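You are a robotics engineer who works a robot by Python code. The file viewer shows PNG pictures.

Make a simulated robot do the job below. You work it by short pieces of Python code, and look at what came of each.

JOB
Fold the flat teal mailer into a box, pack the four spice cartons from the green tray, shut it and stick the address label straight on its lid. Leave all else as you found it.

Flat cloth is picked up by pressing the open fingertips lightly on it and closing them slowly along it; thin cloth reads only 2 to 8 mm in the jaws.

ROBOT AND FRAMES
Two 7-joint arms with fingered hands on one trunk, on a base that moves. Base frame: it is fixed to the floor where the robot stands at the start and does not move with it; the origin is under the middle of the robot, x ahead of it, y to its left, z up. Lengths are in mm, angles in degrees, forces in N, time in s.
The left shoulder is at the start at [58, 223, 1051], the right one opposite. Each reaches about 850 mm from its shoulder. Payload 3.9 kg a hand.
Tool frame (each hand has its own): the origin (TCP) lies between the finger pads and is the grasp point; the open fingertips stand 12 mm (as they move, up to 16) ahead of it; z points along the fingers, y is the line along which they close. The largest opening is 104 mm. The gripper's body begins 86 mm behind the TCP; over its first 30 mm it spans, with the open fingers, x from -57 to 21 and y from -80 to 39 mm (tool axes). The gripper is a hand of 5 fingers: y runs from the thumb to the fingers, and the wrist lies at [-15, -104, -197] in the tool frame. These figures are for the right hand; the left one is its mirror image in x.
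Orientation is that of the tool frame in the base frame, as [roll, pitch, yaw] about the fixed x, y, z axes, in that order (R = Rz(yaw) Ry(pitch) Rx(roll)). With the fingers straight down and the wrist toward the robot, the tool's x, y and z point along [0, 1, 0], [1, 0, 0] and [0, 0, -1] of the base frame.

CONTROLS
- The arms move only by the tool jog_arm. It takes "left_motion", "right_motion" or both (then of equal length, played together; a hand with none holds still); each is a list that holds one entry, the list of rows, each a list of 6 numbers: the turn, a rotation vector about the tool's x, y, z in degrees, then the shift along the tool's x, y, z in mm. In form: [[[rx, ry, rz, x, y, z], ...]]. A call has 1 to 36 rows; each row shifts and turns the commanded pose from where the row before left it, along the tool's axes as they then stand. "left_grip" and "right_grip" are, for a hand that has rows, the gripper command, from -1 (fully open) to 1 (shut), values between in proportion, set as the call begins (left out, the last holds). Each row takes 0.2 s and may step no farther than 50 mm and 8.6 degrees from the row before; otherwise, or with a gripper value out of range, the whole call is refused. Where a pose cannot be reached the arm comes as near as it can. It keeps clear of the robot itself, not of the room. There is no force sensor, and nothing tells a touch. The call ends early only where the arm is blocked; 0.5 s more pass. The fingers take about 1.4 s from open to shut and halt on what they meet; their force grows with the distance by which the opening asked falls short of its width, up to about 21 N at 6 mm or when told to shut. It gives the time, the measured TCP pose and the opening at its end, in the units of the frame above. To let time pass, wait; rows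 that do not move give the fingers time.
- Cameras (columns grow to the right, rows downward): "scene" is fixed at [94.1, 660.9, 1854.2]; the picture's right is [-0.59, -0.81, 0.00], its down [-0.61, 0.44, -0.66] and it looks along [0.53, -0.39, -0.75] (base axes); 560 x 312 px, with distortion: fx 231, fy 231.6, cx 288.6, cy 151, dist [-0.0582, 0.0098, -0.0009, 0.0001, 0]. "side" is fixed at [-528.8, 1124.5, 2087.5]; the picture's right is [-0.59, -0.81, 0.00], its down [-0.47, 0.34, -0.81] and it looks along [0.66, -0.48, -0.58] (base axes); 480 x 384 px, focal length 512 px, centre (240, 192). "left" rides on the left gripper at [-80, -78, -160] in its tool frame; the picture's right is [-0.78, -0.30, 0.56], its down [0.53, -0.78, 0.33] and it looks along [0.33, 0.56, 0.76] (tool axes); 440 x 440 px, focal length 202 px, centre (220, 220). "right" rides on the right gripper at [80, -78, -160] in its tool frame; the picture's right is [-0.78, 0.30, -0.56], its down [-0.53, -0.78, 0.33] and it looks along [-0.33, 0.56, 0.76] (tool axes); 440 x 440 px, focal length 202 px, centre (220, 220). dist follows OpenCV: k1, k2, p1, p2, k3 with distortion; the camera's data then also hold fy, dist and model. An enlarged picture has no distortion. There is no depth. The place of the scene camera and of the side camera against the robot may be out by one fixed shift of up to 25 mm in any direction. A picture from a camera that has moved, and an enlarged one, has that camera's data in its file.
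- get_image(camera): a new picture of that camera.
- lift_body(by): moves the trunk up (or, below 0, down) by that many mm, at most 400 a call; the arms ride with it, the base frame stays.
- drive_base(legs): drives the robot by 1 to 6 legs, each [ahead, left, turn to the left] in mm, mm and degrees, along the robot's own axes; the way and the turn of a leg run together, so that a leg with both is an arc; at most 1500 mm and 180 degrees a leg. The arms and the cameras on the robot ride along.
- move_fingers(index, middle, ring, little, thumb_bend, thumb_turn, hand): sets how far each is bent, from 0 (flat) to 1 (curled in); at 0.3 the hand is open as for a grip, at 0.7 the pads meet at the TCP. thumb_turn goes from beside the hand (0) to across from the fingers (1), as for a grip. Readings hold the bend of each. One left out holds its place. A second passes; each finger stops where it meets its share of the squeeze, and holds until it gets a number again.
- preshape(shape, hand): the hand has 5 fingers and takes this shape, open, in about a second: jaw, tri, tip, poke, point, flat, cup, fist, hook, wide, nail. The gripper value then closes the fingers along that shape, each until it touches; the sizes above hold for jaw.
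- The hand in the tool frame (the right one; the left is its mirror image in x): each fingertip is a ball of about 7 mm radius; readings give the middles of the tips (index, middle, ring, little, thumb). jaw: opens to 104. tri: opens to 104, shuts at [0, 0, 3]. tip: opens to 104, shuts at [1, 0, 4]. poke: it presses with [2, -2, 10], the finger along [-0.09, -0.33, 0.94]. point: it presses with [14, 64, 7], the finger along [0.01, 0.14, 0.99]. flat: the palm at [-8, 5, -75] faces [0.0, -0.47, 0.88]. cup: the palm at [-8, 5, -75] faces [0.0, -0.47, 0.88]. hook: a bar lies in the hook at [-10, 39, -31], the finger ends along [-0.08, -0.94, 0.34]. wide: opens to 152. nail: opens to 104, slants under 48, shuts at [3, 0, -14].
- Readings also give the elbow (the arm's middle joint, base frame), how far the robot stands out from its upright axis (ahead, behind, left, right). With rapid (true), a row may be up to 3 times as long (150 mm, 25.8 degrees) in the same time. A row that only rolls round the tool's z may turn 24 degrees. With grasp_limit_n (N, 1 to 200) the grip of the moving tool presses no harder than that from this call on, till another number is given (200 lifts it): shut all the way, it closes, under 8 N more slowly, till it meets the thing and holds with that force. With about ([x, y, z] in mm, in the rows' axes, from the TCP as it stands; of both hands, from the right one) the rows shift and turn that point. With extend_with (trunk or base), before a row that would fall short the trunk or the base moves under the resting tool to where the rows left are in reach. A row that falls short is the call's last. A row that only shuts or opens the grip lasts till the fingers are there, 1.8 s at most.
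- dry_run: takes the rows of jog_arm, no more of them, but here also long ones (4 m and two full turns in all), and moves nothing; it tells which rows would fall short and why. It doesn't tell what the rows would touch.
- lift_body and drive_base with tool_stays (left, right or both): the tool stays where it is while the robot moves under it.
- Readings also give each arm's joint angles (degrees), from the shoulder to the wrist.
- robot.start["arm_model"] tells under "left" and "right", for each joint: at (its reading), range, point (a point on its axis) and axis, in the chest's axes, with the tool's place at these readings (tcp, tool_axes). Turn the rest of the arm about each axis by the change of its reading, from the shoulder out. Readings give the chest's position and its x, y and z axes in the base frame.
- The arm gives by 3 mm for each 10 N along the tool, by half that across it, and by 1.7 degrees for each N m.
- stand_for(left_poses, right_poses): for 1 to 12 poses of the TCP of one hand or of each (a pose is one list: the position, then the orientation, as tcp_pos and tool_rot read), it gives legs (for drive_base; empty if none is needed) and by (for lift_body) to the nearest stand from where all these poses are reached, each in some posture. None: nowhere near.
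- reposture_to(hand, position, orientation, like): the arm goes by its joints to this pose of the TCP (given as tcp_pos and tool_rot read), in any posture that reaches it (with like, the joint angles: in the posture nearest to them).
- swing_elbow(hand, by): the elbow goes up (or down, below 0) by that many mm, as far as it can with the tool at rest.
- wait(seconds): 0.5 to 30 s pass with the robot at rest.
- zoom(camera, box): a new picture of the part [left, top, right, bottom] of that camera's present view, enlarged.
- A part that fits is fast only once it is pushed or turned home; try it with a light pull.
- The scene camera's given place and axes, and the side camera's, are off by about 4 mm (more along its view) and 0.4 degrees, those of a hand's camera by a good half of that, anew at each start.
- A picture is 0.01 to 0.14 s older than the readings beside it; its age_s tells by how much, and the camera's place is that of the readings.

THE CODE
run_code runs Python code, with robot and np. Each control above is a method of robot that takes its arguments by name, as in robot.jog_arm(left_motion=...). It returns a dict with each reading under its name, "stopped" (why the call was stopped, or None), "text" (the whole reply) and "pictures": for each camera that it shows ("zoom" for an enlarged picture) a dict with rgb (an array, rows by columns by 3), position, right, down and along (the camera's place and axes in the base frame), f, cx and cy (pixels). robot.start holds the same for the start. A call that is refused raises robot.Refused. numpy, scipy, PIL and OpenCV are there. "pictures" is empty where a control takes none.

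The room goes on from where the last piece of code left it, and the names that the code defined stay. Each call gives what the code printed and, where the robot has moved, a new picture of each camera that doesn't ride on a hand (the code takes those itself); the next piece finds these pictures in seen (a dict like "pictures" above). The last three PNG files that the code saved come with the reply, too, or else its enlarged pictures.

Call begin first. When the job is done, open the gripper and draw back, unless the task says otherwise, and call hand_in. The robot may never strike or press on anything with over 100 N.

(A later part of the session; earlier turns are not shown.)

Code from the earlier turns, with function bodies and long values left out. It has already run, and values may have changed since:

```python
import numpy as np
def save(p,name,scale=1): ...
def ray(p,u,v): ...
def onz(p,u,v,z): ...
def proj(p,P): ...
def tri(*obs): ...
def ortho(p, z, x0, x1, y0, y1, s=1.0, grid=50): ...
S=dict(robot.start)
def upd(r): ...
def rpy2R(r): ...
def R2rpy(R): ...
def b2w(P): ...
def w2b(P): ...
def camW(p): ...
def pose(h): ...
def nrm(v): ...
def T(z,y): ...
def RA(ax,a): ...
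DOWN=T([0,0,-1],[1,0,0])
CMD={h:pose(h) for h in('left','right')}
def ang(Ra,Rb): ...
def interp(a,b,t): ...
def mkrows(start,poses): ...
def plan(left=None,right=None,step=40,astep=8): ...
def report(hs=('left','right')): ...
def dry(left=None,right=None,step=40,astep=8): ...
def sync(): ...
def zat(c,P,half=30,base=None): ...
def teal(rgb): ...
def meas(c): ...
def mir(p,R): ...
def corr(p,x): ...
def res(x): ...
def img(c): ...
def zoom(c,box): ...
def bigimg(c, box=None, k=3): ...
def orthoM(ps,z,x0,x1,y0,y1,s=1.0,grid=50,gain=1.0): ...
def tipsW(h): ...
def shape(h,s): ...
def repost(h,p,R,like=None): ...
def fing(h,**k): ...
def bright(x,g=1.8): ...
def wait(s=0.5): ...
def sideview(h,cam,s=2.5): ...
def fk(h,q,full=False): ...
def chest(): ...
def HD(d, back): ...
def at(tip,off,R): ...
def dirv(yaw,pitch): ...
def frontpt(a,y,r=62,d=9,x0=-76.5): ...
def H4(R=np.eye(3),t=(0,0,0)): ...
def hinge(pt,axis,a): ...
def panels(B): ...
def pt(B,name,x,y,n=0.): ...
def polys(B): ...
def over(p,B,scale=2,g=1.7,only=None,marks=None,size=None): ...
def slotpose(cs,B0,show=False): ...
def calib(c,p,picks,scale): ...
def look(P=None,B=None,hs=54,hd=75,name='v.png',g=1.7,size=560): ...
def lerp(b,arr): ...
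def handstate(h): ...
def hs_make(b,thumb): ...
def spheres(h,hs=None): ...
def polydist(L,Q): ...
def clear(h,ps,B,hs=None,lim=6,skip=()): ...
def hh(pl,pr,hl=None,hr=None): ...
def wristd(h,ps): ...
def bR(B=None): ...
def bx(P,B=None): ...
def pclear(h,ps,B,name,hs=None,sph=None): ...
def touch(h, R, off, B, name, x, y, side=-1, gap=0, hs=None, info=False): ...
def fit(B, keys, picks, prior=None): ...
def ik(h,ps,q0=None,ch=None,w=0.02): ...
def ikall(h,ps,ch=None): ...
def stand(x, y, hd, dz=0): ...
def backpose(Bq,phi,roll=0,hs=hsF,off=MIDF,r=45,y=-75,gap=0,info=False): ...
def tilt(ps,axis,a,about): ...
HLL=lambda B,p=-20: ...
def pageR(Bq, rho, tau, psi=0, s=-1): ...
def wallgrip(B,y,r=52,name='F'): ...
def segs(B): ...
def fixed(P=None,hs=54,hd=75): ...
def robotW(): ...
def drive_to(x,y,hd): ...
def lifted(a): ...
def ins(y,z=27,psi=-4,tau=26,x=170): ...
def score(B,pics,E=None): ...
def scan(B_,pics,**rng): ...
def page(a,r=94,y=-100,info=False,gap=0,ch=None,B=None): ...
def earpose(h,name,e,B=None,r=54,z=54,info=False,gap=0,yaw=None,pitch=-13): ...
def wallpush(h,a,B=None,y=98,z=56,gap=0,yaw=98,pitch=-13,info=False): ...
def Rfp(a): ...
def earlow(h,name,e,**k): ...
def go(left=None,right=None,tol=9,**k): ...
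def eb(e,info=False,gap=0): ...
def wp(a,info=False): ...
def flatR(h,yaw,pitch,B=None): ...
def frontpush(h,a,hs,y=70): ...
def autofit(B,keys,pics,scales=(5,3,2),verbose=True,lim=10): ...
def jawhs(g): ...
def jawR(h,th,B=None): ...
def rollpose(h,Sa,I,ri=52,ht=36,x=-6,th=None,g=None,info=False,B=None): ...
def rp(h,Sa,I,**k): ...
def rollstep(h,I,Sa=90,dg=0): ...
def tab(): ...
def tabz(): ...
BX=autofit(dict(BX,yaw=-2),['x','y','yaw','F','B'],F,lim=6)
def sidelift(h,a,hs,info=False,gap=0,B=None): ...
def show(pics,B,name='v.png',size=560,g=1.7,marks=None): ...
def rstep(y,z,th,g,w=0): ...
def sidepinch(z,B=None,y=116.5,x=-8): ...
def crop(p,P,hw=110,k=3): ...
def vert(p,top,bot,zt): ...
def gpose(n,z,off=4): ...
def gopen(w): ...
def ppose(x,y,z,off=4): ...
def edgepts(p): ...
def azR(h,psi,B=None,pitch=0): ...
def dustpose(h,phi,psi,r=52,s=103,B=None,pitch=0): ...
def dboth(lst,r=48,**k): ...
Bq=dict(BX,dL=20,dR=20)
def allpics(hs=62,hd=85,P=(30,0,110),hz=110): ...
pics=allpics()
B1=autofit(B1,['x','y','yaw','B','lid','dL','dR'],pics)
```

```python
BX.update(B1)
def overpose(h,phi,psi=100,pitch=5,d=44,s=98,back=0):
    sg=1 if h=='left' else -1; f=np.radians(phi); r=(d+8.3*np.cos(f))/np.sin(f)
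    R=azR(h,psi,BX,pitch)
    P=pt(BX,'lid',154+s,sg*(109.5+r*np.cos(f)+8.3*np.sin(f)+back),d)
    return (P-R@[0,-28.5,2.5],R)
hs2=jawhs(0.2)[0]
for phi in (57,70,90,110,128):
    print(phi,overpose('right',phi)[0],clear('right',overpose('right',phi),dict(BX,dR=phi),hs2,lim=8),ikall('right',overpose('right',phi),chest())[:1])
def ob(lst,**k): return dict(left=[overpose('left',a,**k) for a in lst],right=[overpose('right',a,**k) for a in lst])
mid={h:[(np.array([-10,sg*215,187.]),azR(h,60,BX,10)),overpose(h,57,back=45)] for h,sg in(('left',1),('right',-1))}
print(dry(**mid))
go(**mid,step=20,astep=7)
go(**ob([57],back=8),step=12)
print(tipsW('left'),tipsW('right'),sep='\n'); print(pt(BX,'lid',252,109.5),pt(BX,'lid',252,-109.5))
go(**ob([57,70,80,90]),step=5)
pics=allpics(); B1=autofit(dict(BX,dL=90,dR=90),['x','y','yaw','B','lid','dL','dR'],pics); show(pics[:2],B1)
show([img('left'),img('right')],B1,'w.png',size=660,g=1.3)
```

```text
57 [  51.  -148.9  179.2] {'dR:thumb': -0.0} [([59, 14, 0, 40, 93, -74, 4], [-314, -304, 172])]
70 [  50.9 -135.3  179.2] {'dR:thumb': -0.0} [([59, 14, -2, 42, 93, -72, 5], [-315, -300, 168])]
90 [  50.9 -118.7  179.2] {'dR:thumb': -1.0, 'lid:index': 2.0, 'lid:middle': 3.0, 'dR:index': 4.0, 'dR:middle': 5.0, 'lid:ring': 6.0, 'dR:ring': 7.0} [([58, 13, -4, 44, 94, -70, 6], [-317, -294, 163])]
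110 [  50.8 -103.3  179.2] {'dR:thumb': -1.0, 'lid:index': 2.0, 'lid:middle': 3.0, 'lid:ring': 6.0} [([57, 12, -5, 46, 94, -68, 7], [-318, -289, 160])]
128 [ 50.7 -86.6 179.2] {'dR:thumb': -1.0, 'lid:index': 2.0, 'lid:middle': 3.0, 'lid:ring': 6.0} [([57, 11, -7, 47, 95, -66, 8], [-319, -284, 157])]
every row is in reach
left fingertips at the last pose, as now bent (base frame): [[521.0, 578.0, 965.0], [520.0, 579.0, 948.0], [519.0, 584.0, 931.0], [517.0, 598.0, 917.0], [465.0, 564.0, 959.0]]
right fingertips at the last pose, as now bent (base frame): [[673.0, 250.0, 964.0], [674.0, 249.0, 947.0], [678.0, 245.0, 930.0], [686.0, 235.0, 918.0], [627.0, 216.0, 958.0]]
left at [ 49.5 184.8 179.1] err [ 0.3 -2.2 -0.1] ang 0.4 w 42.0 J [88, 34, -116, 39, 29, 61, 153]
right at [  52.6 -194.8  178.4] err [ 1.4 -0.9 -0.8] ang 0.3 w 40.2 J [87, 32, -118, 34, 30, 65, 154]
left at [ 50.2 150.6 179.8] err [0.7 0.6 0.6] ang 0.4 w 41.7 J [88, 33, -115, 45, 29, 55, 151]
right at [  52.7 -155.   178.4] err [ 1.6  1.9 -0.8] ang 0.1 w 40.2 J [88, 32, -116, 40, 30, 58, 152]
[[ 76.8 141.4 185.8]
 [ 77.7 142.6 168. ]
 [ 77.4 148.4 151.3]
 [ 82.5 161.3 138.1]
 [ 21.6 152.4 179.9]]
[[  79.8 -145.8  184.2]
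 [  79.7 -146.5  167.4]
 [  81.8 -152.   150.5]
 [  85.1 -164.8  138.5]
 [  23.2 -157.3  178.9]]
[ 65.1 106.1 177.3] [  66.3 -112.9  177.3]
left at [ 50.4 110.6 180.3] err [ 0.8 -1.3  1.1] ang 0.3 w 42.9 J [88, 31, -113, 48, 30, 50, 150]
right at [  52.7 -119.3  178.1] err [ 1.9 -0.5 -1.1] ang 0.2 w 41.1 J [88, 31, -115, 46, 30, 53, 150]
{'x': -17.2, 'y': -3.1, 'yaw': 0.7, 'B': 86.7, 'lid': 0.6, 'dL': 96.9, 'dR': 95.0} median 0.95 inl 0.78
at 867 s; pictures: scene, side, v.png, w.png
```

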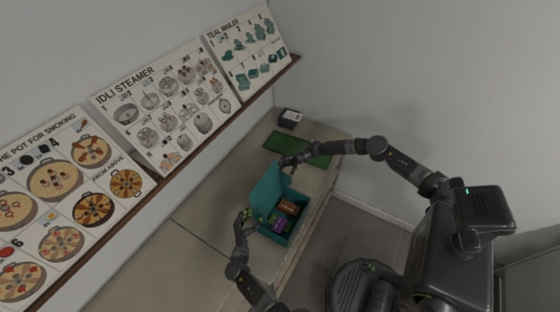

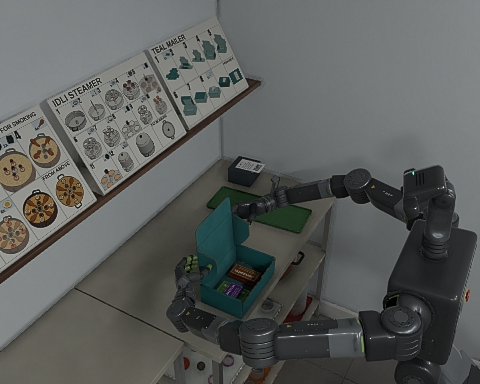

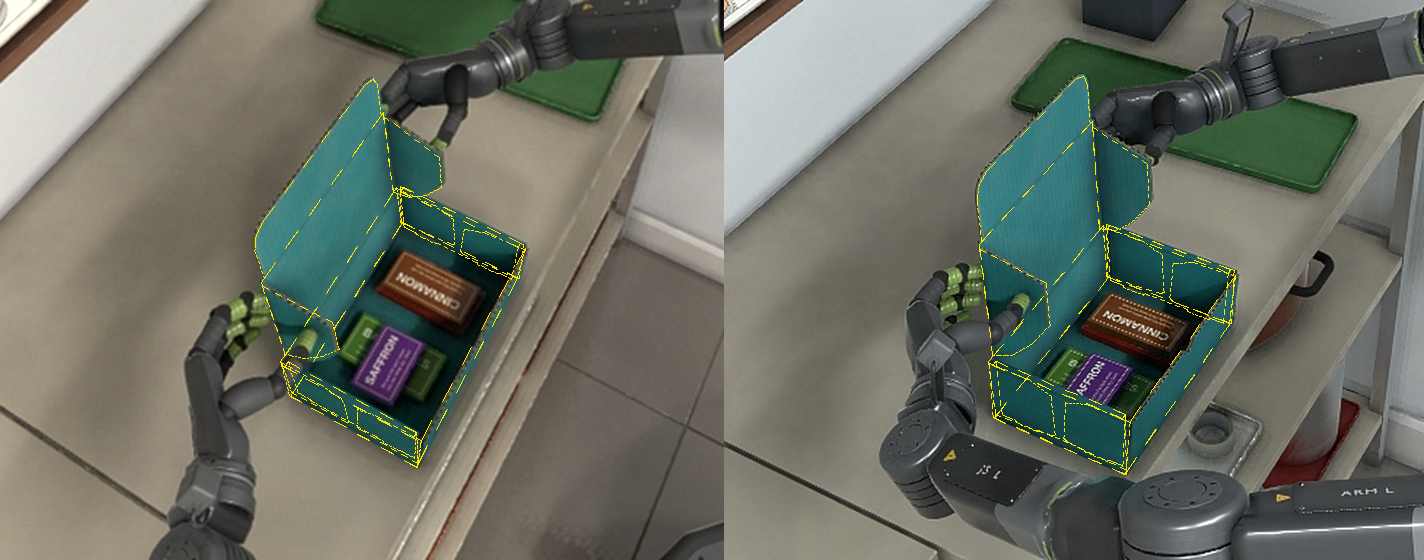

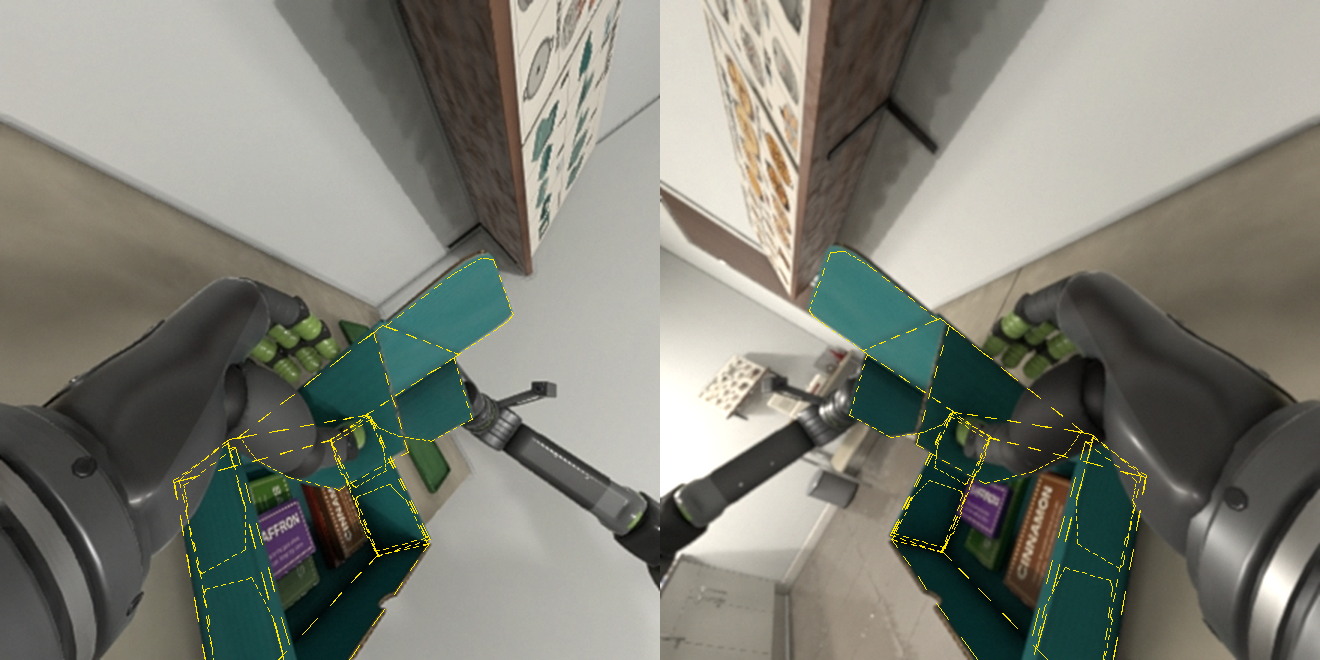

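```python
go(**ob([100,108,115]),step=4)
pics=allpics(); B1=autofit(dict(B1,dL=119,dR=118),['x','y','yaw','B','lid','dL','dR'],pics); show(pics[:2],B1)
print(tipsW('left'),tipsW('right'),sep='\n')
show([img('left'),img('right')],B1,'w.png',size=660,g=1.3)
```

```text
left at [ 51.3  92.3 179. ] err [ 1.5  0.1 -0.2] ang 0.3 w 42.0 J [88, 30, -112, 50, 30, 47, 149]
right at [ 52.  -98.7 178. ] err [ 1.3  0.4 -1.2] ang 0.2 w 40.3 J [88, 30, -114, 48, 31, 50, 149]
{'x': -17.2, 'y': -4.7, 'yaw': 0.6, 'B': 87.5, 'lid': 0.7, 'dL': 120.8, 'dR': 118.8} median 1.12 inl 0.73
[[ 77.9  83.  185. ]
 [ 78.8  84.2 167.2]
 [ 78.5  90.  150.5]
 [ 83.7 102.9 137.3]
 [ 23.5  93.4 178.9]]
[[  79.1  -89.4  183.8]
 [  79.   -90.2  167. ]
 [  81.1  -95.6  150.1]
 [  84.5 -108.5  138.1]
 [  23.7 -101.4  175.9]]
at 869 s; pictures: scene, side, v.png, w.png
```

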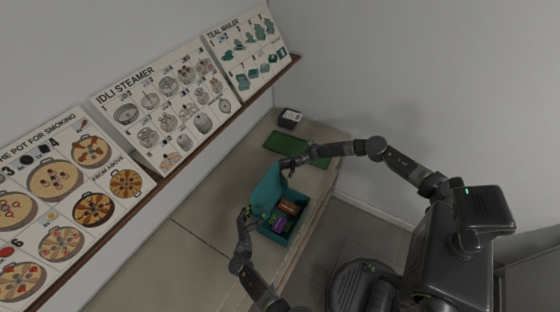

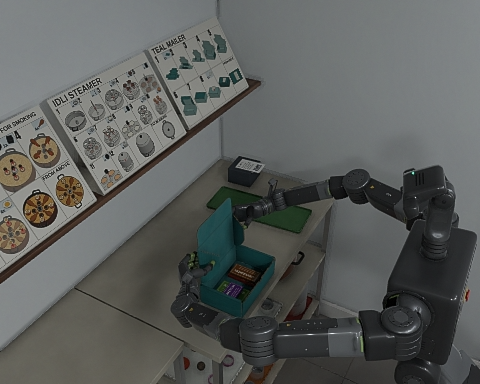

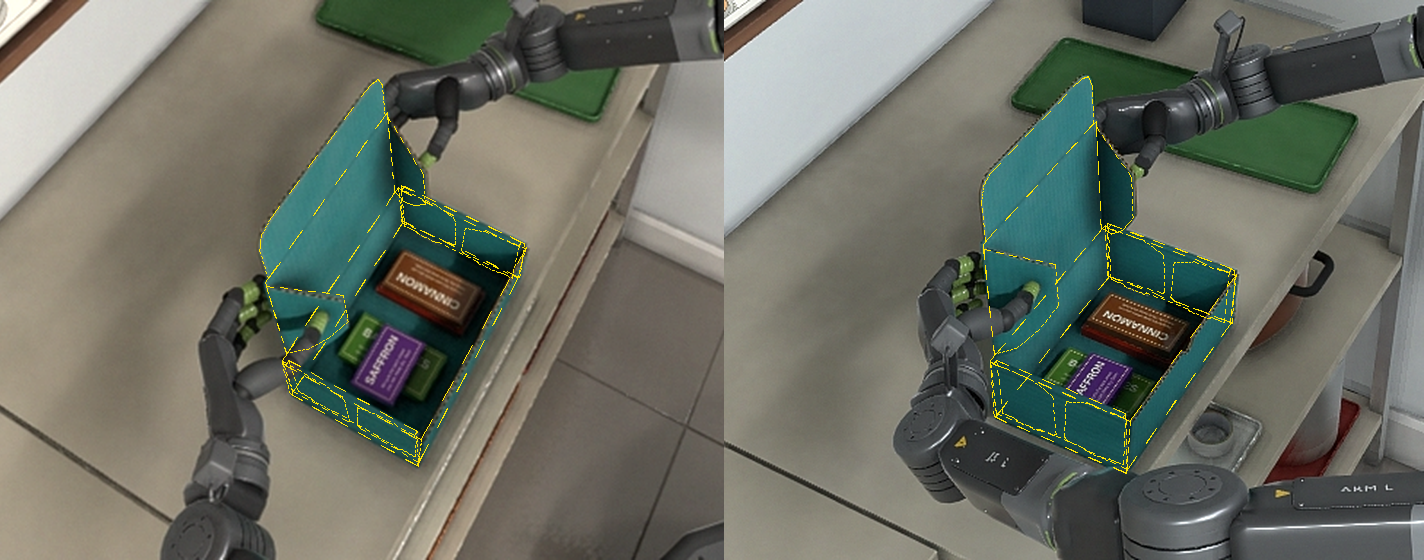

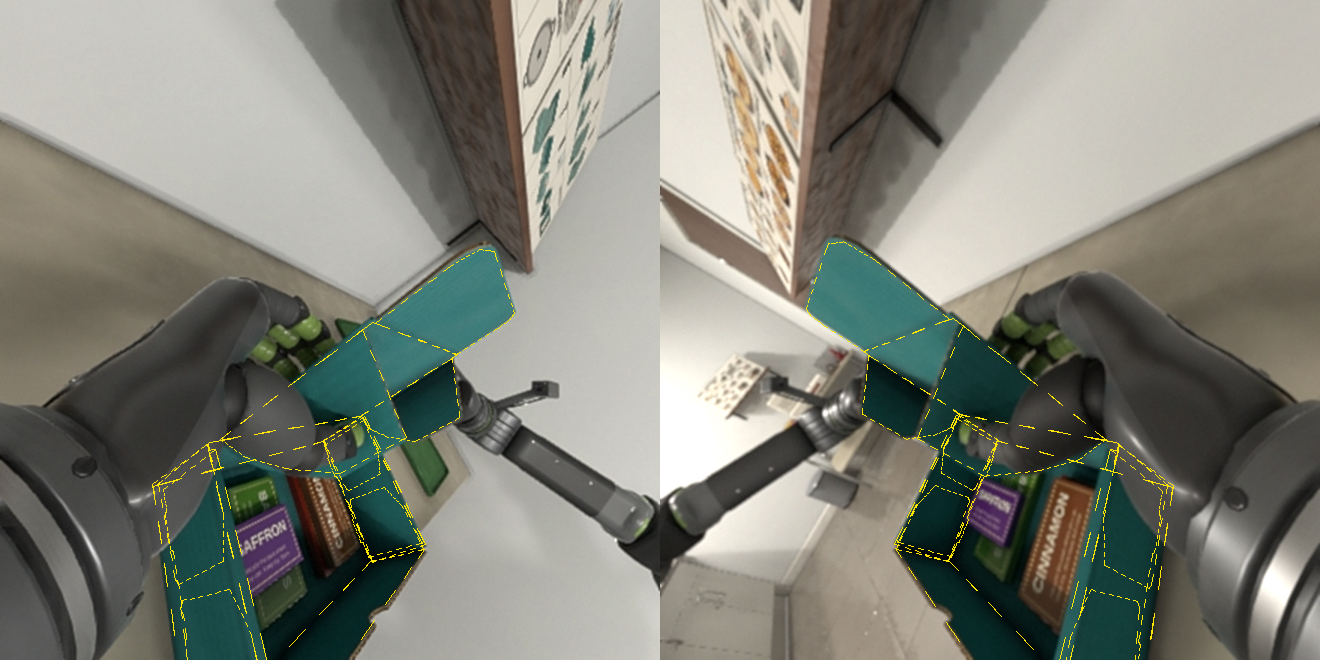

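```python
go(left=[overpose('left',121)],right=[overpose('right',123)],step=3)
pics=allpics(); B1=autofit(dict(B1,dL=127,dR=127),['x','y','yaw','B','lid','dL','dR'],pics)
go(**ob([100,80,60]),step=6)
pics=allpics(); B1=autofit(dict(B1,dL=86,dR=86),['x','y','yaw','B','lid','dL','dR'],pics); show(pics[:2],B1)
show([zat('left',pt(B1,'dR',240,-140),50),zat('right',pt(B1,'dL',240,140),50)],B1,'w.png',size=660,g=1.5)
```

```text
left at [ 50.3  86.3 179.1] err [ 0.6 -0.5 -0.1] ang 0.3 w 42.5 J [88, 30, -112, 50, 30, 46, 148]
right at [ 53.  -92.8 178.3] err [ 2.3 -1.  -0.9] ang 0.2 w 41.5 J [88, 29, -114, 48, 31, 49, 149]
{'x': -18.4, 'y': -3.7, 'yaw': 1.3, 'B': 86.1, 'lid': 2.6, 'dL': 124.8, 'dR': 123.8} median 1.13 inl 0.71
left at [ 51.7 138.8 178.7] err [ 2.2  0.3 -0.5] ang 0.4 w 42.2 J [88, 33, -113, 46, 28, 53, 151]
right at [  52.6 -144.   177.6] err [ 1.6  1.4 -1.6] ang 0.2 w 41.1 J [88, 32, -114, 42, 29, 56, 152]
{'x': -17.1, 'y': -3.7, 'yaw': 0.2, 'B': 87.0, 'lid': -0.0, 'dL': 84.7, 'dR': 82.6} median 0.94 inl 0.79
at 873 s; pictures: scene, side, v.png, w.png
```

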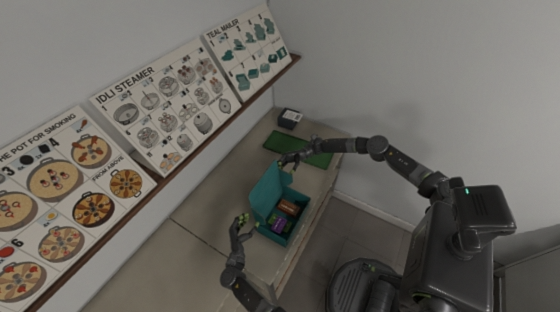

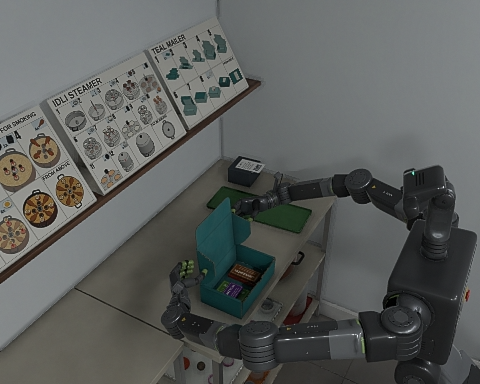

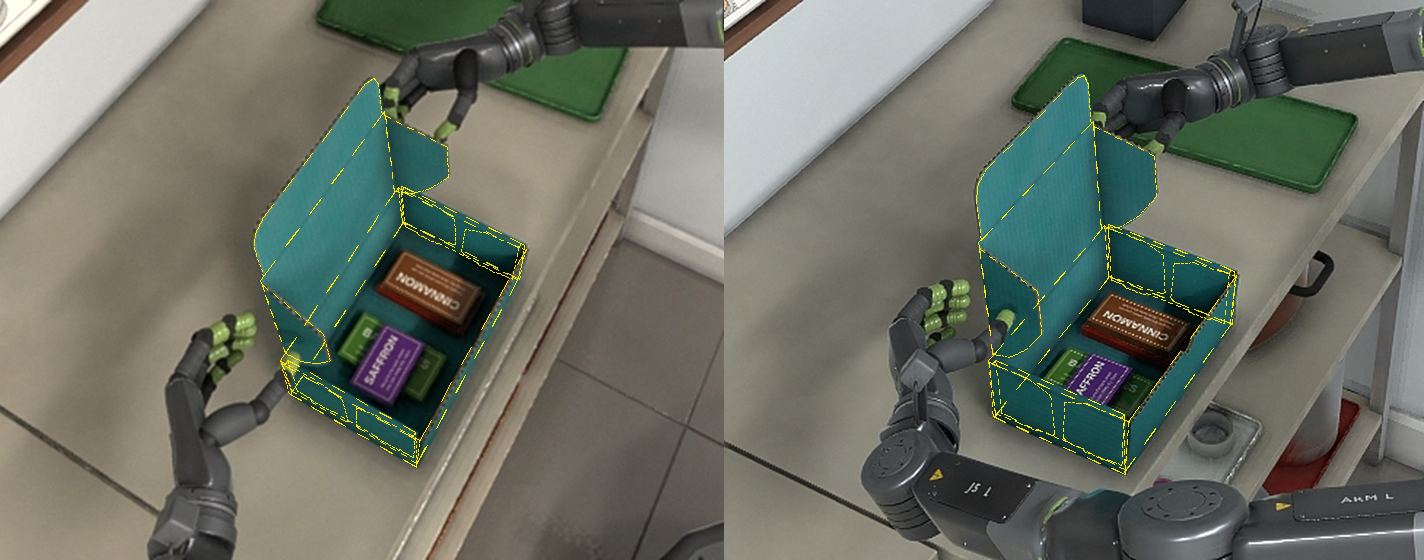

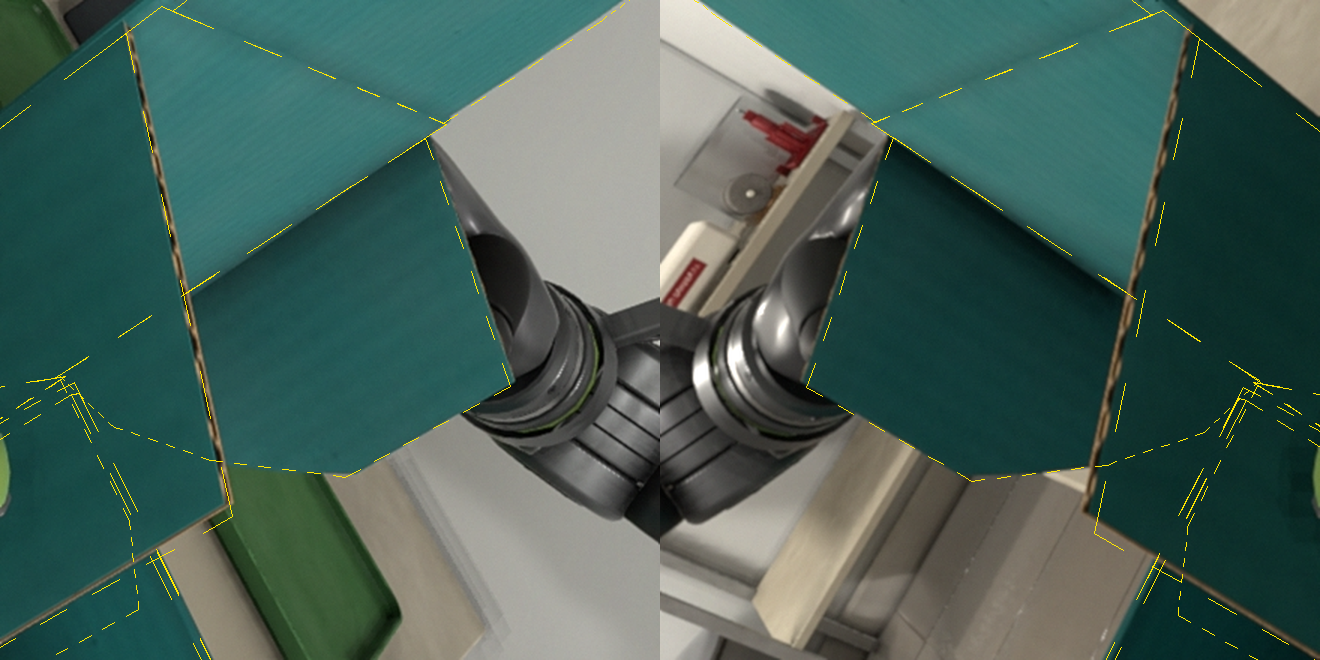

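```python
go(**ob([90,110]),step=8,quiet=True)
go(left=[overpose('left',123)],right=[overpose('right',127)],step=3)
go(**ob([100,80,60]),step=8,quiet=True)
go(**ob([57],back=50),step=15)
pics=allpics(); B1=autofit(dict(B1,dL=86,dR=86),['x','y','yaw','B','lid','dL','dR'],pics); show(pics[:2],B1); BX.update(B1)
print(S['left_joint angles'],S['right_joint angles'])
```

```text
left at [ 50.3  86.  178.5] err [ 0.5  1.1 -0.7] ang 0.3 w 42.8 J [87, 30, -111, 50, 29, 46, 149]
right at [ 53.3 -87.1 178.4] err [ 2.6  0.6 -0.8] ang 0.1 w 41.8 J [88, 29, -114, 47, 32, 49, 148]
left at [ 49.5 191.3 179.5] err [ 0.3 -0.7  0.3] ang 0.4 w 42.9 J [86, 34, -112, 38, 25, 61, 154]
right at [  55.7 -200.3  178. ] err [ 4.4 -1.4 -1.2] ang 0.1 w 40.6 J [85, 31, -115, 29, 28, 68, 155]
{'x': -17.4, 'y': -4.6, 'yaw': 0.6, 'B': 87.6, 'lid': -1.0, 'dL': 87.7, 'dR': 93.2} median 0.89 inl 0.81
[86.1, 34.1, -112.1, 37.9, 25.1, 61.3, 154.0] [85.2, 30.7, -115.1, 29.0, 27.7, 67.5, 155.3]
at 879 s; pictures: scene, side, v.png
```

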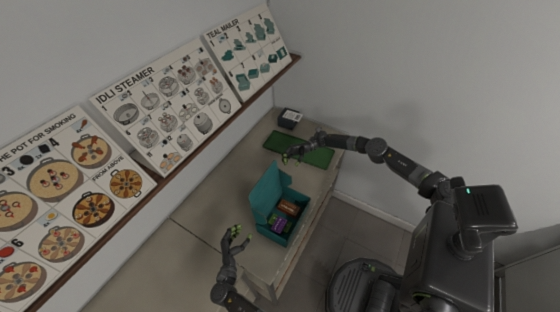

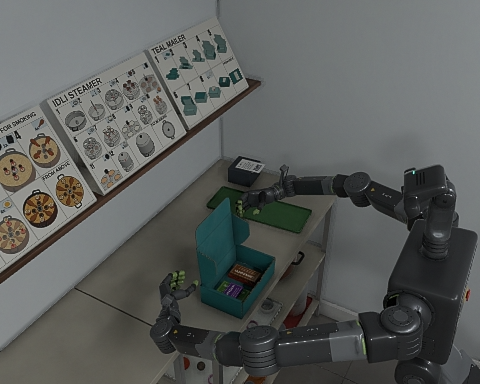

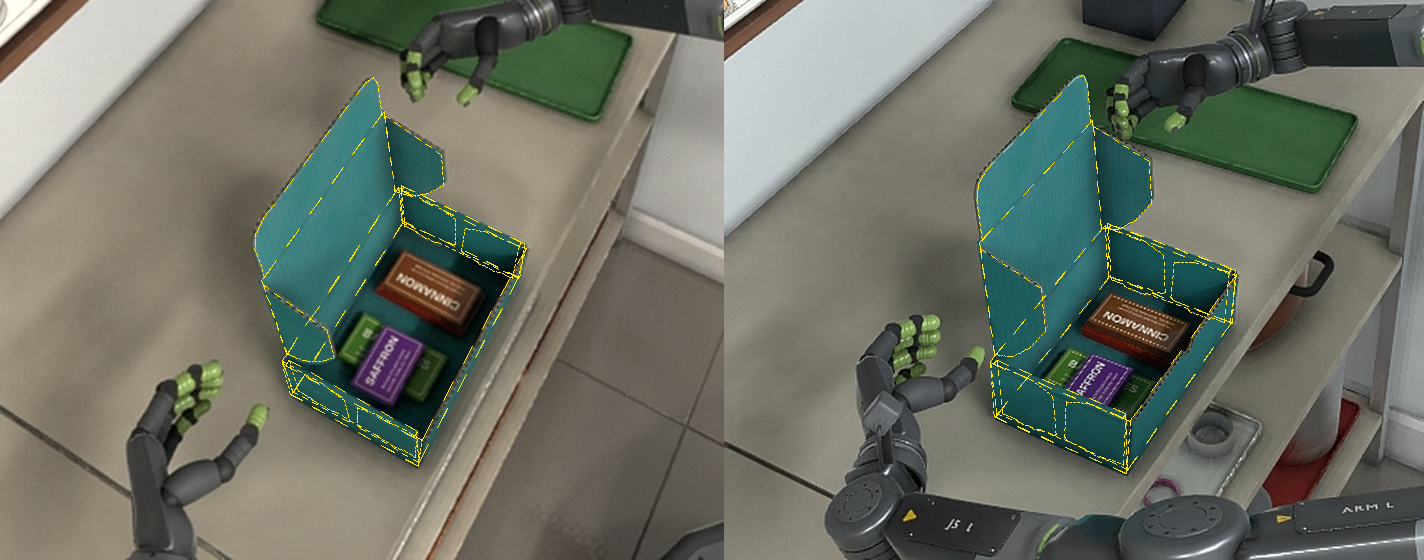

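```python
go(left=[(np.array([-40,300,200.]),azR('left',85,pitch=15))],right=[(np.array([-40,-300,220.]),azR('right',85,pitch=15))],step=25)
shape('left','flat'); wait(0.5); hsL=handstate('left'); print(hsL)
def stoppose(y=40,z=71,gap=0,az=-97,pitch=20,roll=6,B=None):
    Bq=B or BX; d=dirv(az,0)*np.cos(np.radians(pitch))+np.array([0,0,-np.sin(np.radians(pitch))])
    R=bR(Bq)@HD(d,[1,0,-np.tan(np.radians(roll))]); tip=hsL['tips'][0]*[-1,1,1]
    return (pt(Bq,'B',76.5+z-1.3,y,-8.3-gap)-R@tip,R)
def tuckpose(t,gam,y=28,r=52,roll=15,B=None):
    Bq=dict(B or BX,tuck=t); R=bR(Bq)@RA('y',-gam)@DOWN@RA('y',roll)
    return (pt(Bq,'tuck',302.5+r,y)-R@[0,0,3.5],R)
print(tuckpose(0,15)[1],tuckpose(90,80)[1])
ps=stoppose(); print(ps, ps[0]+(ps[1]@(hsL['tips']*[-1,1,1]).T).T, clear('left',ps,BX,hsL,lim=15))
TK=[(0,15),(4,25),(10,33),(20,44),(35,54),(50,62),(65,69),(80,75),(95,80)]
for sx,sy,dz in((-520,0,0),(-500,-20,30),(-520,-30,-30)):
    ch=stand(sx,sy,0,dz); print(sx,sy,dz,ikall('left',ps,ch)[:1])
    for t,g in (TK[0],TK[3],TK[6],TK[8]): print('   ',t,ikall('right',tuckpose(t,g),ch)[:2])
```

```text
left at [-40.8 298.  200.4] err [-0.8 -2.   0.4] ang 0.1 w 42.9 J [103, 67, -121, 82, 19, 35, 148]
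right at [ -38.6 -298.5  219.5] err [ 1.4  1.5 -0.5] ang 0.3 w 40.6 J [108, 67, -125, 80, 18, 37, 151]
{'b': [0.01, 0.0, 0.0, 0.01, 0.7, 0.0], 'tips': array([[ 12.8,  96.5, -23.4],
       [-10.4, 105.9, -18.7],
       [-32.9,  97.9, -23.7],
       [-55.6,  75.4, -35.8],
       [ 40.9,  57.2, -47.5]])}
[[-0.1  1.   0.2]
 [ 1.   0.   0.3]
 [ 0.2  0.3 -0.9]] [[-0.3  0.2  0.9]
 [ 1.   0.   0.3]
 [ 0.   1.  -0.2]]
(array([ -3.2, 102.1,  90.4]), array([[-0.1,  0.5, -0.8],
       [ 0.4, -0.8, -0.5],
       [-0.9, -0.3, -0.1]])) [[ 69.9  36.3  71.3]
 [ 68.7  34.8  45.9]
 [ 66.3  51.5  28.3]
 [ 61.9  83.2  16.4]
 [ 71.6  69.5 113.9]] {'lid:thumb': -8.0, 'dL:thumb': -7.0, 'B:little': -5.0, 'B:ring': -2.0, 'B:littleP': -2.0, 'eBL:little': -1.0, 'eBL:littleP': -1.0, 'SL:littleP': -1.0, 'B:middle': -0.0, 'B:index': 0.0, 'SL:little': -0.0, 'lid:index': 3.0, 'B:ringP': 4.0, 'IL:littleP': 4.0, 'B:indexP': 5.0, 'lid:indexP': 5.0, 'eBL:ringP': 5.0, 'IL:little': 5.0, 'dL:thenar': 6.0, 'SL:ringP': 6.0, 'base:little': 7.0, 'B:middleP': 7.0, 'dL:indexP': 7.0, 'lid:middleP': 8.0, 'lid:thenar': 8.0, 'eBL:middleP': 8.0, 'table:little': 9.0, 'dL:middleP': 10.0, 'SL:middleP': 10.0, 'IL:ringP': 11.0, 'eBL:indexP': 13.0, 'SL:palm': 13.0, 'SL:indexP': 13.0, 'B:palm': 14.0, 'lid:palm': 14.0, 'eBL:palm': 14.0, 'dL:palm': 14.0, 'mL:middleP': 14.0, 'IL:middleP': 14.0}
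-520 0 0 []
    0 [([86, 19, -69, 93, 39, -77, 72], [-182, -311, 341]), ([106, 21, -96, 93, -128, 62, -92], [-191, -324, 442])]
    20 [([54, 14, -52, 111, -9, -71, 61], [-240, -287, 183]), ([32, -17, -22, 111, 162, 61, -162], [-334, -119, 112])]
    65 [([32, 13, -50, 112, -53, -45, 73], [-334, -280, 98]), ([39, 18, -58, 112, 127, 53, -100], [-305, -307, 124])]
    95 [([30, 16, -56, 104, -83, -44, 100], [-343, -297, 97]), ([23, 10, -46, 104, 91, 34, -81], [-378, -265, 74])]
-500 -20 30 []
    0 [([80, 16, -69, 95, 34, -78, 75], [-172, -317, 346]), ([103, 19, -98, 95, -133, 62, -87], [-173, -330, 461])]
    20 [([48, 10, -53, 110, -15, -69, 61], [-246, -288, 188]), ([130, -6, -145, 110, -162, 68, -19], [-217, -201, 593])]
    65 [([28, 10, -52, 108, -62, -45, 79], [-338, -287, 118]), ([31, 13, -57, 108, 119, 49, -98], [-322, -301, 129])]
    95 [([30, 15, -62, 99, -87, -50, 105], [-330, -310, 127]), ([20, 7, -48, 99, 81, 36, -74], [-379, -271, 99])]
-520 -30 -30 []
    0 [([94, 14, -71, 91, 43, -79, 75], [-165, -318, 342]), ([112, 16, -96, 91, -124, 64, -91], [-180, -328, 437])]
    20 [([63, 10, -56, 110, -7, -77, 64], [-206, -296, 182]), ([122, 13, -120, 110, -162, 70, -51], [-194, -309, 484])]
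    65 [([39, 9, -54, 112, -50, -52, 68], [-299, -288, 80]), ([45, 13, -60, 112, 131, 58, -105], [-275, -310, 103])]
    95 [([33, 11, -56, 106, -77, -45, 90], [-325, -298, 64]), ([29, 8, -51, 106, 100, 40, -92], [-343, -282, 53])]
at 883 s; pictures: scene, side
```

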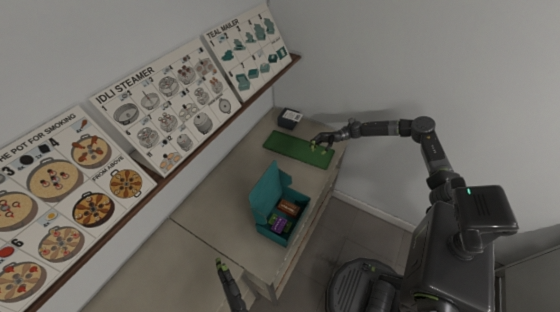

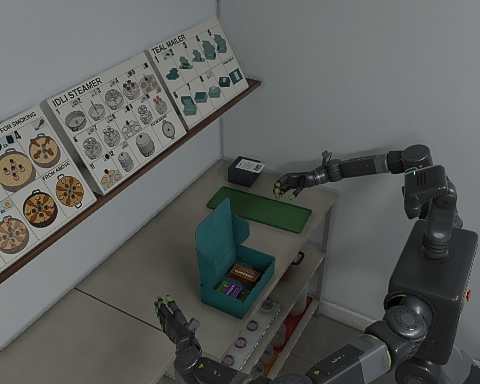

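```python
def stoppose(y=40,z=71,gap=0,az=-96,pitch=22,roll=4,B=None,hs=None):
    hs=hs or hsL; Bq=B or BX; d=dirv(az,0)*np.cos(np.radians(pitch))+np.array([0,0,-np.sin(np.radians(pitch))])
    R=bR(Bq)@HD(d,[1,0,np.tan(np.radians(roll))]); tip=hs['tips'][0]*[-1,1,1]
    return (pt(Bq,'B',76.5+z-1.3,y,-8.3-gap)-R@tip,R)
fing('left',thumb_bend=0.0,thumb_turn=0.0); wait(1); hsL=handstate('left'); print(hsL)
for roll in (4,-4,-8):
    ps=stoppose(roll=roll); print(roll,ps[0]+(ps[1]@(hsL['tips']*[-1,1,1]).T).T, clear('left',ps,BX,hsL,lim=5))
def cornerpose(th,t,y=28,rt=35,w=45,roll=10,B=None,info=False):
    # thumb on the tuck flap's outer face at rt, fingertips on the lid's outer face, 2w apart
    Bq=dict(B or BX,tuck=t); Bq['lid']=th+90-Bq['B']
    Pt=pt(Bq,'tuck',302.5+rt,y,-8.3); ss=np.linspace(0,148,300); Q=np.array([pt(Bq,'lid',302.5-s,y,-8.3) for s in ss])
    i=np.argmin(np.abs(np.linalg.norm(Q-Pt,axis=1)-2*w)); Pf=Q[i]; yv=nrm(Pf-Pt); zv=np.cross(bR(Bq)@[0,1,0],yv)
    R=T(zv,yv)@RA('y',roll)
    if info: print('th',th,'t',t,'finger s from tuck crease %.0f'%ss[i],'z_tool',zv)
    return ((Pt+Pf)/2-R@[0,0,3],R),Bq
for th,t in((0,62),(20,80),(45,104),(65,104)):
    ps,Bq=cornerpose(th,t,info=True); print(ps[0],clear('right',ps,Bq,jawhs(1-(45-7)/26)[0],lim=5))
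```

```text
{'b': [0.01, 0.0, 0.0, 0.01, 0.0, 0.0], 'tips': array([[ 12.8,  96.5, -23.4],
       [-10.4, 105.9, -18.7],
       [-32.9,  97.9, -23.7],
       [-55.6,  75.4, -35.8],
       [107.1, -45.6, -90.2]])}
4 [[ 69.9  36.3  71.3]
 [ 72.7  35.2  46. ]
 [ 73.7  52.3  28.6]
 [ 72.6  84.4  16.9]
 [ 40.2 146.  214.9]] {'B:index': 0.0, 'lid:index': 3.0, 'B:middle': 4.0, 'lid:indexP': 5.0}
-4 [[ 69.9  36.3  71.3]
 [ 69.7  35.6  45.8]
 [ 67.8  52.8  28.7]
 [ 63.7  84.9  17.6]
 [ 52.4 143.2 219. ]] {'B:little': -3.0, 'B:littleP': -2.0, 'B:ring': -0.0, 'B:index': 0.0, 'eBL:little': 0.0, 'eBL:littleP': -0.0, 'SL:little': 0.0, 'SL:littleP': -0.0, 'B:middle': 1.0, 'lid:index': 3.0, 'B:ringP': 4.0, 'lid:indexP': 4.0, 'B:indexP': 5.0}
-8 [[ 69.9  36.3  71.3]
 [ 68.2  35.7  45.9]
 [ 64.9  53.   29. ]
 [ 59.3  85.   18.4]
 [ 58.7 142.  220.4]] {'B:little': -7.0, 'B:littleP': -6.0, 'eBL:little': -4.0, 'eBL:littleP': -4.0, 'SL:littleP': -4.0, 'B:ring': -3.0, 'SL:little': -3.0, 'B:middle': -1.0, 'B:index': 0.0, 'B:ringP': 2.0, 'IL:little': 2.0, 'IL:littleP': 2.0, 'lid:index': 3.0, 'eBL:ringP': 3.0, 'lid:indexP': 4.0, 'SL:ringP': 4.0, 'B:middleP': 5.0, 'B:indexP': 5.0, 'dL:indexP': 5.0}
th 0 t 62 finger s from tuck crease 59 z_tool [-0.9 -0.  -0.4]
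[ 55.4  23.6 211.5] {'lid:middle': -3.0, 'lid:ring': -2.0, 'lid:index': -0.0, 'tuck:thumb': -0.0}
th 20 t 80 finger s from tuck crease 66 z_tool [-0.7 -0.  -0.7]
[ 10.5  23.2 192.7] {'lid:middle': -3.0, 'lid:ring': -1.0, 'lid:index': -0.0, 'tuck:thumb': -0.0}
th 45 t 104 finger s from tuck crease 79 z_tool [-0.3 -0.  -1. ]
[-24.   22.8 149.5] {'lid:middle': -3.0, 'lid:ring': -1.0, 'lid:index': -0.0, 'tuck:thumb': -0.0}
th 65 t 104 finger s from tuck crease 79 z_tool [ 0.1  0.  -1. ]
[-42.8  22.6 115.9] {'lid:middle': -3.0, 'lid:ring': -1.0, 'lid:index': -0.0, 'tuck:thumb': -0.0}
at 886 s; pictures: scene, side
```

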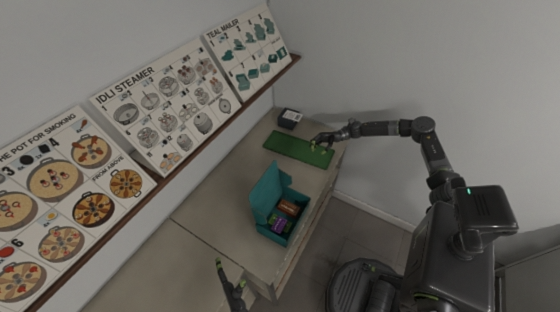

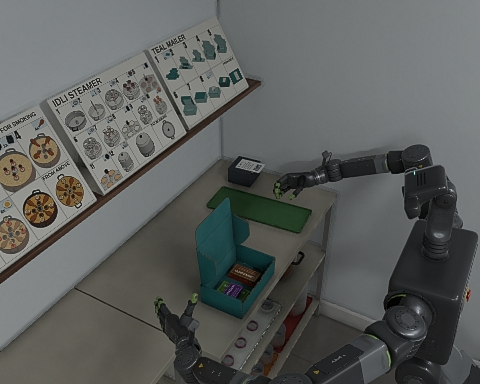

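```python
TK=[(0,15),(4,25),(10,33),(20,44),(35,55),(50,63),(65,70),(80,76),(95,82),(108,86)]
def thumbpose(th,t,gam,y=25,rt=48,w=47,B=None,gap=0):
    Bq=dict(B or BX,tuck=t); Bq['lid']=th+90-Bq['B']
    R=bR(Bq)@RA('y',-gam)@DOWN
    return (pt(Bq,'tuck',302.5+rt,y,-8.3-gap)-R@[0,-w,2.5],R),Bq
ps=stoppose(roll=3)
test=[tuckpose(*TK[i]) for i in (0,3,6,9)]+[thumbpose(0,69,25)[0],thumbpose(45,80,10)[0],thumbpose(65,105,10)[0]]
for sx,sy,hd,dz in((-510,30,-15,0),(-510,50,-22,-20),(-490,30,-15,20),(-530,60,-28,0)):
    ch=stand(sx,sy,hd,dz); print(sx,sy,hd,dz,ikall('left',ps,ch)[:1])
    for q in test: print('     ',ikall('right',q,ch)[:1])
hs47=jawhs(1-(47-7)/26)[0]
for th,t,gam in((0,69,25),(20,69,20),(40,72,10),(45,90,8),(50,105,5),(58,105,8),(65,105,12)):
    q,Bq=thumbpose(th,t,gam); print(th,t,q[0],clear('right',q,Bq,hs47,lim=14))
```

```text
-510 30 -15 0 [([46, 33, -28, 52, 110, -95, -1], [-192, 349, 181])]
      [([88, 5, -71, 84, 43, -69, 65], [-233, -288, 350])]
      [([62, 7, -62, 103, -3, -62, 64], [-278, -287, 211])]
      [([34, 5, -54, 105, -52, -34, 74], [-380, -248, 100])]
      [([17, -6, -38, 91, 27, 20, -27], [-446, -168, 66])]
      [([85, 2, -75, 90, 24, -81, 67], [-229, -267, 334])]
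      [([82, 6, -84, 105, 34, -89, 79], [-239, -291, 315])]
      [([63, 5, -77, 103, 16, -89, 68], [-274, -276, 213])]
-510 50 -22 -20 [([36, 41, -20, 67, 114, -90, 6], [-185, 386, 153])]
      [([93, 0, -72, 79, 49, -65, 61], [-255, -273, 350])]
      [([68, 3, -64, 100, 3, -59, 64], [-292, -281, 215])]
      [([39, 2, -57, 104, -45, -33, 71], [-385, -238, 92])]
      [([19, -10, -40, 91, 17, 16, -15], [-453, -142, 50])]
      [([91, -3, -76, 87, 29, -76, 66], [-251, -258, 339])]
      [([88, 3, -85, 103, 39, -85, 76], [-262, -286, 319])]
      [([70, 2, -80, 102, 23, -86, 68], [-286, -274, 223])]
-490 30 -15 20 [([42, 33, -27, 54, 110, -93, -2], [-190, 355, 190])]
      [([84, 7, -72, 88, 40, -70, 67], [-223, -295, 352])]
      [([56, 8, -61, 106, -6, -62, 63], [-279, -285, 209])]
      [([29, 5, -54, 106, -57, -32, 76], [-388, -244, 107])]
      [([15, -4, -41, 90, 30, 24, -28], [-445, -178, 82])]
      [([80, 3, -74, 94, 20, -83, 68], [-219, -270, 331])]
      [([77, 7, -83, 107, 29, -91, 78], [-232, -292, 308])]
      [([57, 6, -76, 105, 12, -90, 67], [-276, -274, 208])]
-530 60 -28 0 [([31, 42, -14, 62, 112, -91, 3], [-187, 375, 169])]
      [([90, -9, -73, 65, 51, -58, 52], [-298, -236, 363])]
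      [([67, -2, -66, 89, 4, -49, 63], [-338, -259, 239])]
      [([39, -4, -57, 92, -51, -22, 77], [-424, -206, 117])]
      [([29, -8, -51, 77, 34, 25, -21], [-452, -164, 93])]
      [([87, -10, -76, 76, 28, -68, 60], [-298, -229, 344])]
      [([81, -3, -82, 93, 35, -79, 67], [-315, -264, 308])]
      [([66, -4, -79, 91, 21, -78, 60], [-340, -248, 228])]
0 69 [ 61.8  21.2 275. ] {'tuck:thumb': -0.0}
20 69 [  6.8  20.7 246.5] {'tuck:thumb': -1.0}
40 72 [-35.1  20.2 193.5] {'tuck:thumb': -0.0}
45 90 [-36.5  20.2 165.4] {'tuck:thumb': -0.0}
50 105 [-32.9  20.2 141.5] {'tuck:thumb': -1.0, 'lid:index': 8.0, 'lid:middle': 8.0, 'lid:ring': 12.0}
58 105 [-39.6  20.2 123.7] {'tuck:thumb': -0.0, 'lid:index': 2.0, 'lid:middle': 2.0, 'lid:ring': 6.0}
65 105 [-43.6  20.1 108.6] {'lid:index': -2.0, 'lid:middle': -2.0, 'tuck:thumb': -0.0, 'lid:ring': 2.0, 'F:thumb': 13.0}
at 886 s; pictures: none, as the robot has not moved
```

```python
go(left=[(np.array([-130,360,230.]),CMD['left'][1])],right=[(np.array([-130,-330,260.]),CMD['right'][1])],step=30)
Rl=stoppose(roll=3)[1]; Rl0=RA('z',25)@Rl
print(ikall('left',(np.array([-190,400,200.]),Rl0),chest()))
repost('left',np.array([-190,400,200.]),Rl0,like=[20,50,-10,95,100,-70,10])
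Rr=RA('z',15)@tuckpose(0,25)[1]
print(ikall('right',(np.array([-130,-230,330.]),Rr),chest()))
repost('right',np.array([-130,-230,330.]),Rr,like=[70,50,-50,115,55,-70,40])
upd(robot.lift_body(by=37)); sync()
drive_to(-510,30,-15); report(); print(chest())
```

```text
left at [-129.8  358.4  228.6] err [ 0.2 -1.6 -1.4] ang 0.2 w 168.0 J [116, 86, -126, 92, 0, 40, 162]
right at [-129.4 -329.8  260.2] err [0.6 0.2 0.2] ang 0.2 w 40.6 J [126, 87, -131, 97, -6, 37, 170]
[([48, 58, -18, 57, 125, -107, 9], [-451, 499, 224]), ([47, 56, -14, 57, -58, 109, -170], [-448, 494, 218]), ([89, 70, -99, 57, -17, 94, 170], [-456, 525, 327])]
left at [-190.3  399.8  199.7] err [-0.3 -0.2 -0.3] ang 0.2 w 168.0 J [53, 65, -35, 58, 136, -102, 5]
[([73, 71, -41, 121, 77, -58, 37], [-467, -529, 310]), ([86, 74, -57, 121, -101, 52, -142], [-479, -535, 335])]
right at [-129.3 -230.6  330.2] err [ 0.7 -0.6  0.2] ang 0.4 w 40.6 J [88, 75, -58, 121, 80, -53, 38]
robot [-509.7   31.2  -15.4]
left at [  9.1 302.6 236.3] err [0. 0. 0.] ang 0.0 w 168.0 J [46, 52, -7, 55, 115, -113, 11]
right at [-101.1 -323.1  367.5] err [0. 0. 0.] ang 0.0 w 40.6 J [64, 67, -32, 120, 75, -62, 34]
(array([-525. ,   34.9,  380.2]), array([[ 1. ,  0.3,  0. ],
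       [-0.3,  1. , -0. ],
       [-0.1, -0. ,  1. ]]))
at 900 s; pictures: scene, side
```

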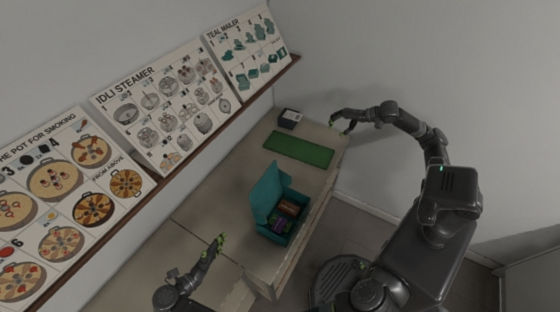

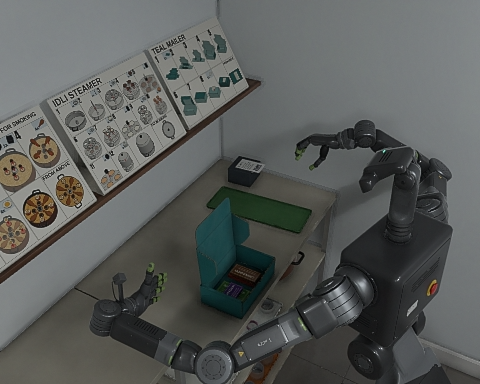

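```python
pics=fixed((30,0,110),62,85); BX.update(autofit(BX,['x','y','yaw','F','B','lid','dL','dR'],pics))
ps=stoppose(roll=3,gap=14)
lp=[(ps[0]+[-25,170,70],RA('z',14)@ps[1]),(ps[0]+[-5,115,20],RA('z',8)@ps[1]),(ps[0]+[0,50,5],RA('z',3)@ps[1]),ps]
for q in lp: print(clear('left',q,BX,hsL,lim=20),ikall('left',q,chest())[:1])
print(dry(left=lp))
pre=tuckpose(0,15,r=115)
rp_=[(np.array([20,-130,380.]),pre[1]),(pre[0]+[0,0,25],pre[1]),pre]
print(dry(right=rp_+[tuckpose(*q) for q in TK]))
```

```text
{'x': -14.7, 'y': -2.5, 'yaw': 1.0, 'F': 83.8, 'B': 91.3, 'lid': -4.4, 'dL': 90.8, 'dR': 92.0} median 0.61 inl 0.92
{} [([28, 54, -7, 65, 120, -98, 6], [-263, 465, 209])]
{} [([39, 44, -18, 52, 114, -99, -2], [-220, 413, 196])]
{'table:little': 16.0, 'B:index': 18.0, 'lid:index': 19.0, 'B:ring': 20.0, 'SL:index': 20.0, 'SL:ring': 20.0} [([44, 37, -24, 49, 110, -98, -3], [-197, 371, 190])]
{'table:little': 11.0, 'B:index': 14.0, 'B:little': 15.0, 'lid:index': 15.0, 'B:ring': 16.0, 'B:middle': 16.0, 'SL:littleP': 16.0, 'B:littleP': 17.0, 'SL:little': 17.0, 'eBL:littleP': 18.0, 'lid:indexP': 19.0, 'eBL:little': 19.0, 'base:little': 20.0, 'B:indexP': 20.0} [([47, 31, -27, 47, 108, -96, -3], [-184, 340, 187])]
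every row is in reach
left fingertips at the last pose, as now bent (base frame): [[583.0, 454.0, 853.0], [586.0, 453.0, 828.0], [579.0, 469.0, 810.0], [564.0, 497.0, 799.0], [510.0, 540.0, 997.0]]
every row is in reach
right fingertips at the last pose, as now bent (base frame): [[527.0, 422.0, 1022.0], [539.0, 409.0, 1023.0], [547.0, 393.0, 1024.0], [547.0, 375.0, 1025.0], [528.0, 416.0, 966.0]]
at 900 s; pictures: scene, side, 1458_zoom.png, 1460_zoom.png
```

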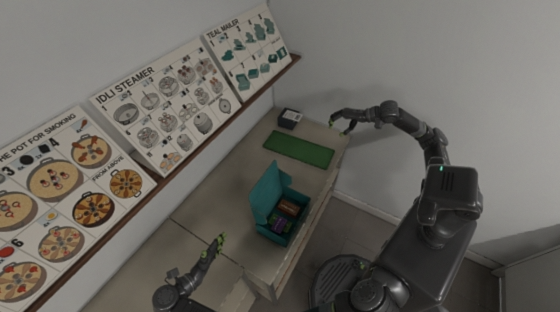

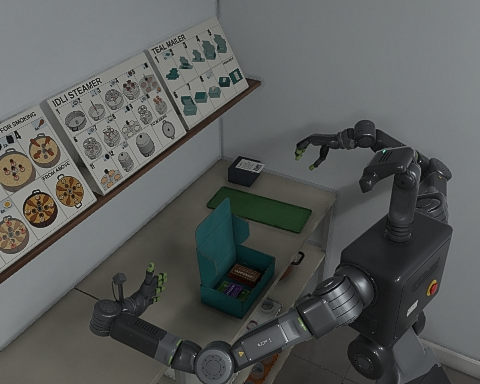

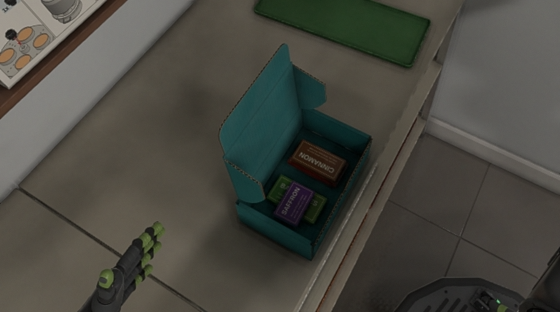

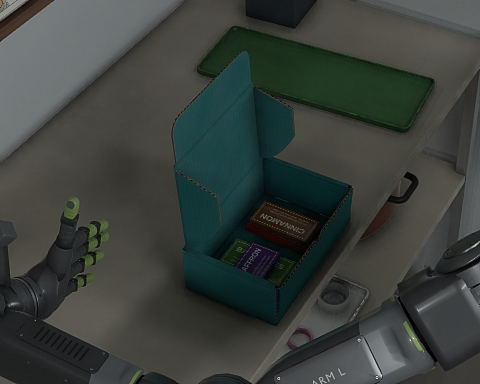

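```python
go(left=lp,step=20,astep=6)
go(right=rp_,step=30,astep=7,rg=0.1)
pics=fixed((30,0,110),62,85); hp=[img('left'),img('right')]
hz=[zat('left',bx([40,110,70]),110),zat('right',bx([20,0,150]),130)]
B1=autofit(dict(BX,x=-17,B=88,lid=-1,F=86.5),['x','y','yaw','F','B','lid'],pics+[z for z in hz if z is not None]); show(pics,B1)
show(hp,B1,'w.png',size=700,g=1.3); print(tipsW('left'))
```

```text
left at [  8.  104.8  83.9] err [-0.6 -2.   1.7] ang 0.3 w 168.0 J [45, 30, -22, 49, 104, -98, -1]
right at [ 75.6  24.7 346.8] err [ 2.7 -1.4  0.9] ang 0.4 w 44.4 J [88, 1, -61, 80, 44, -76, 58]
{'x': -24.0, 'y': -3.6, 'yaw': 1.1, 'F': 91.1, 'B': 85.3, 'lid': 0.4} median 0.84 inl 0.81
[[ 82.   39.7  73.1]
 [ 84.4  38.7  47.8]
 [ 84.9  55.8  30.4]
 [ 83.   87.9  18.7]
 [ 53.1 148.8 217.4]]
at 908 s; pictures: scene, side, v.png, w.png
```

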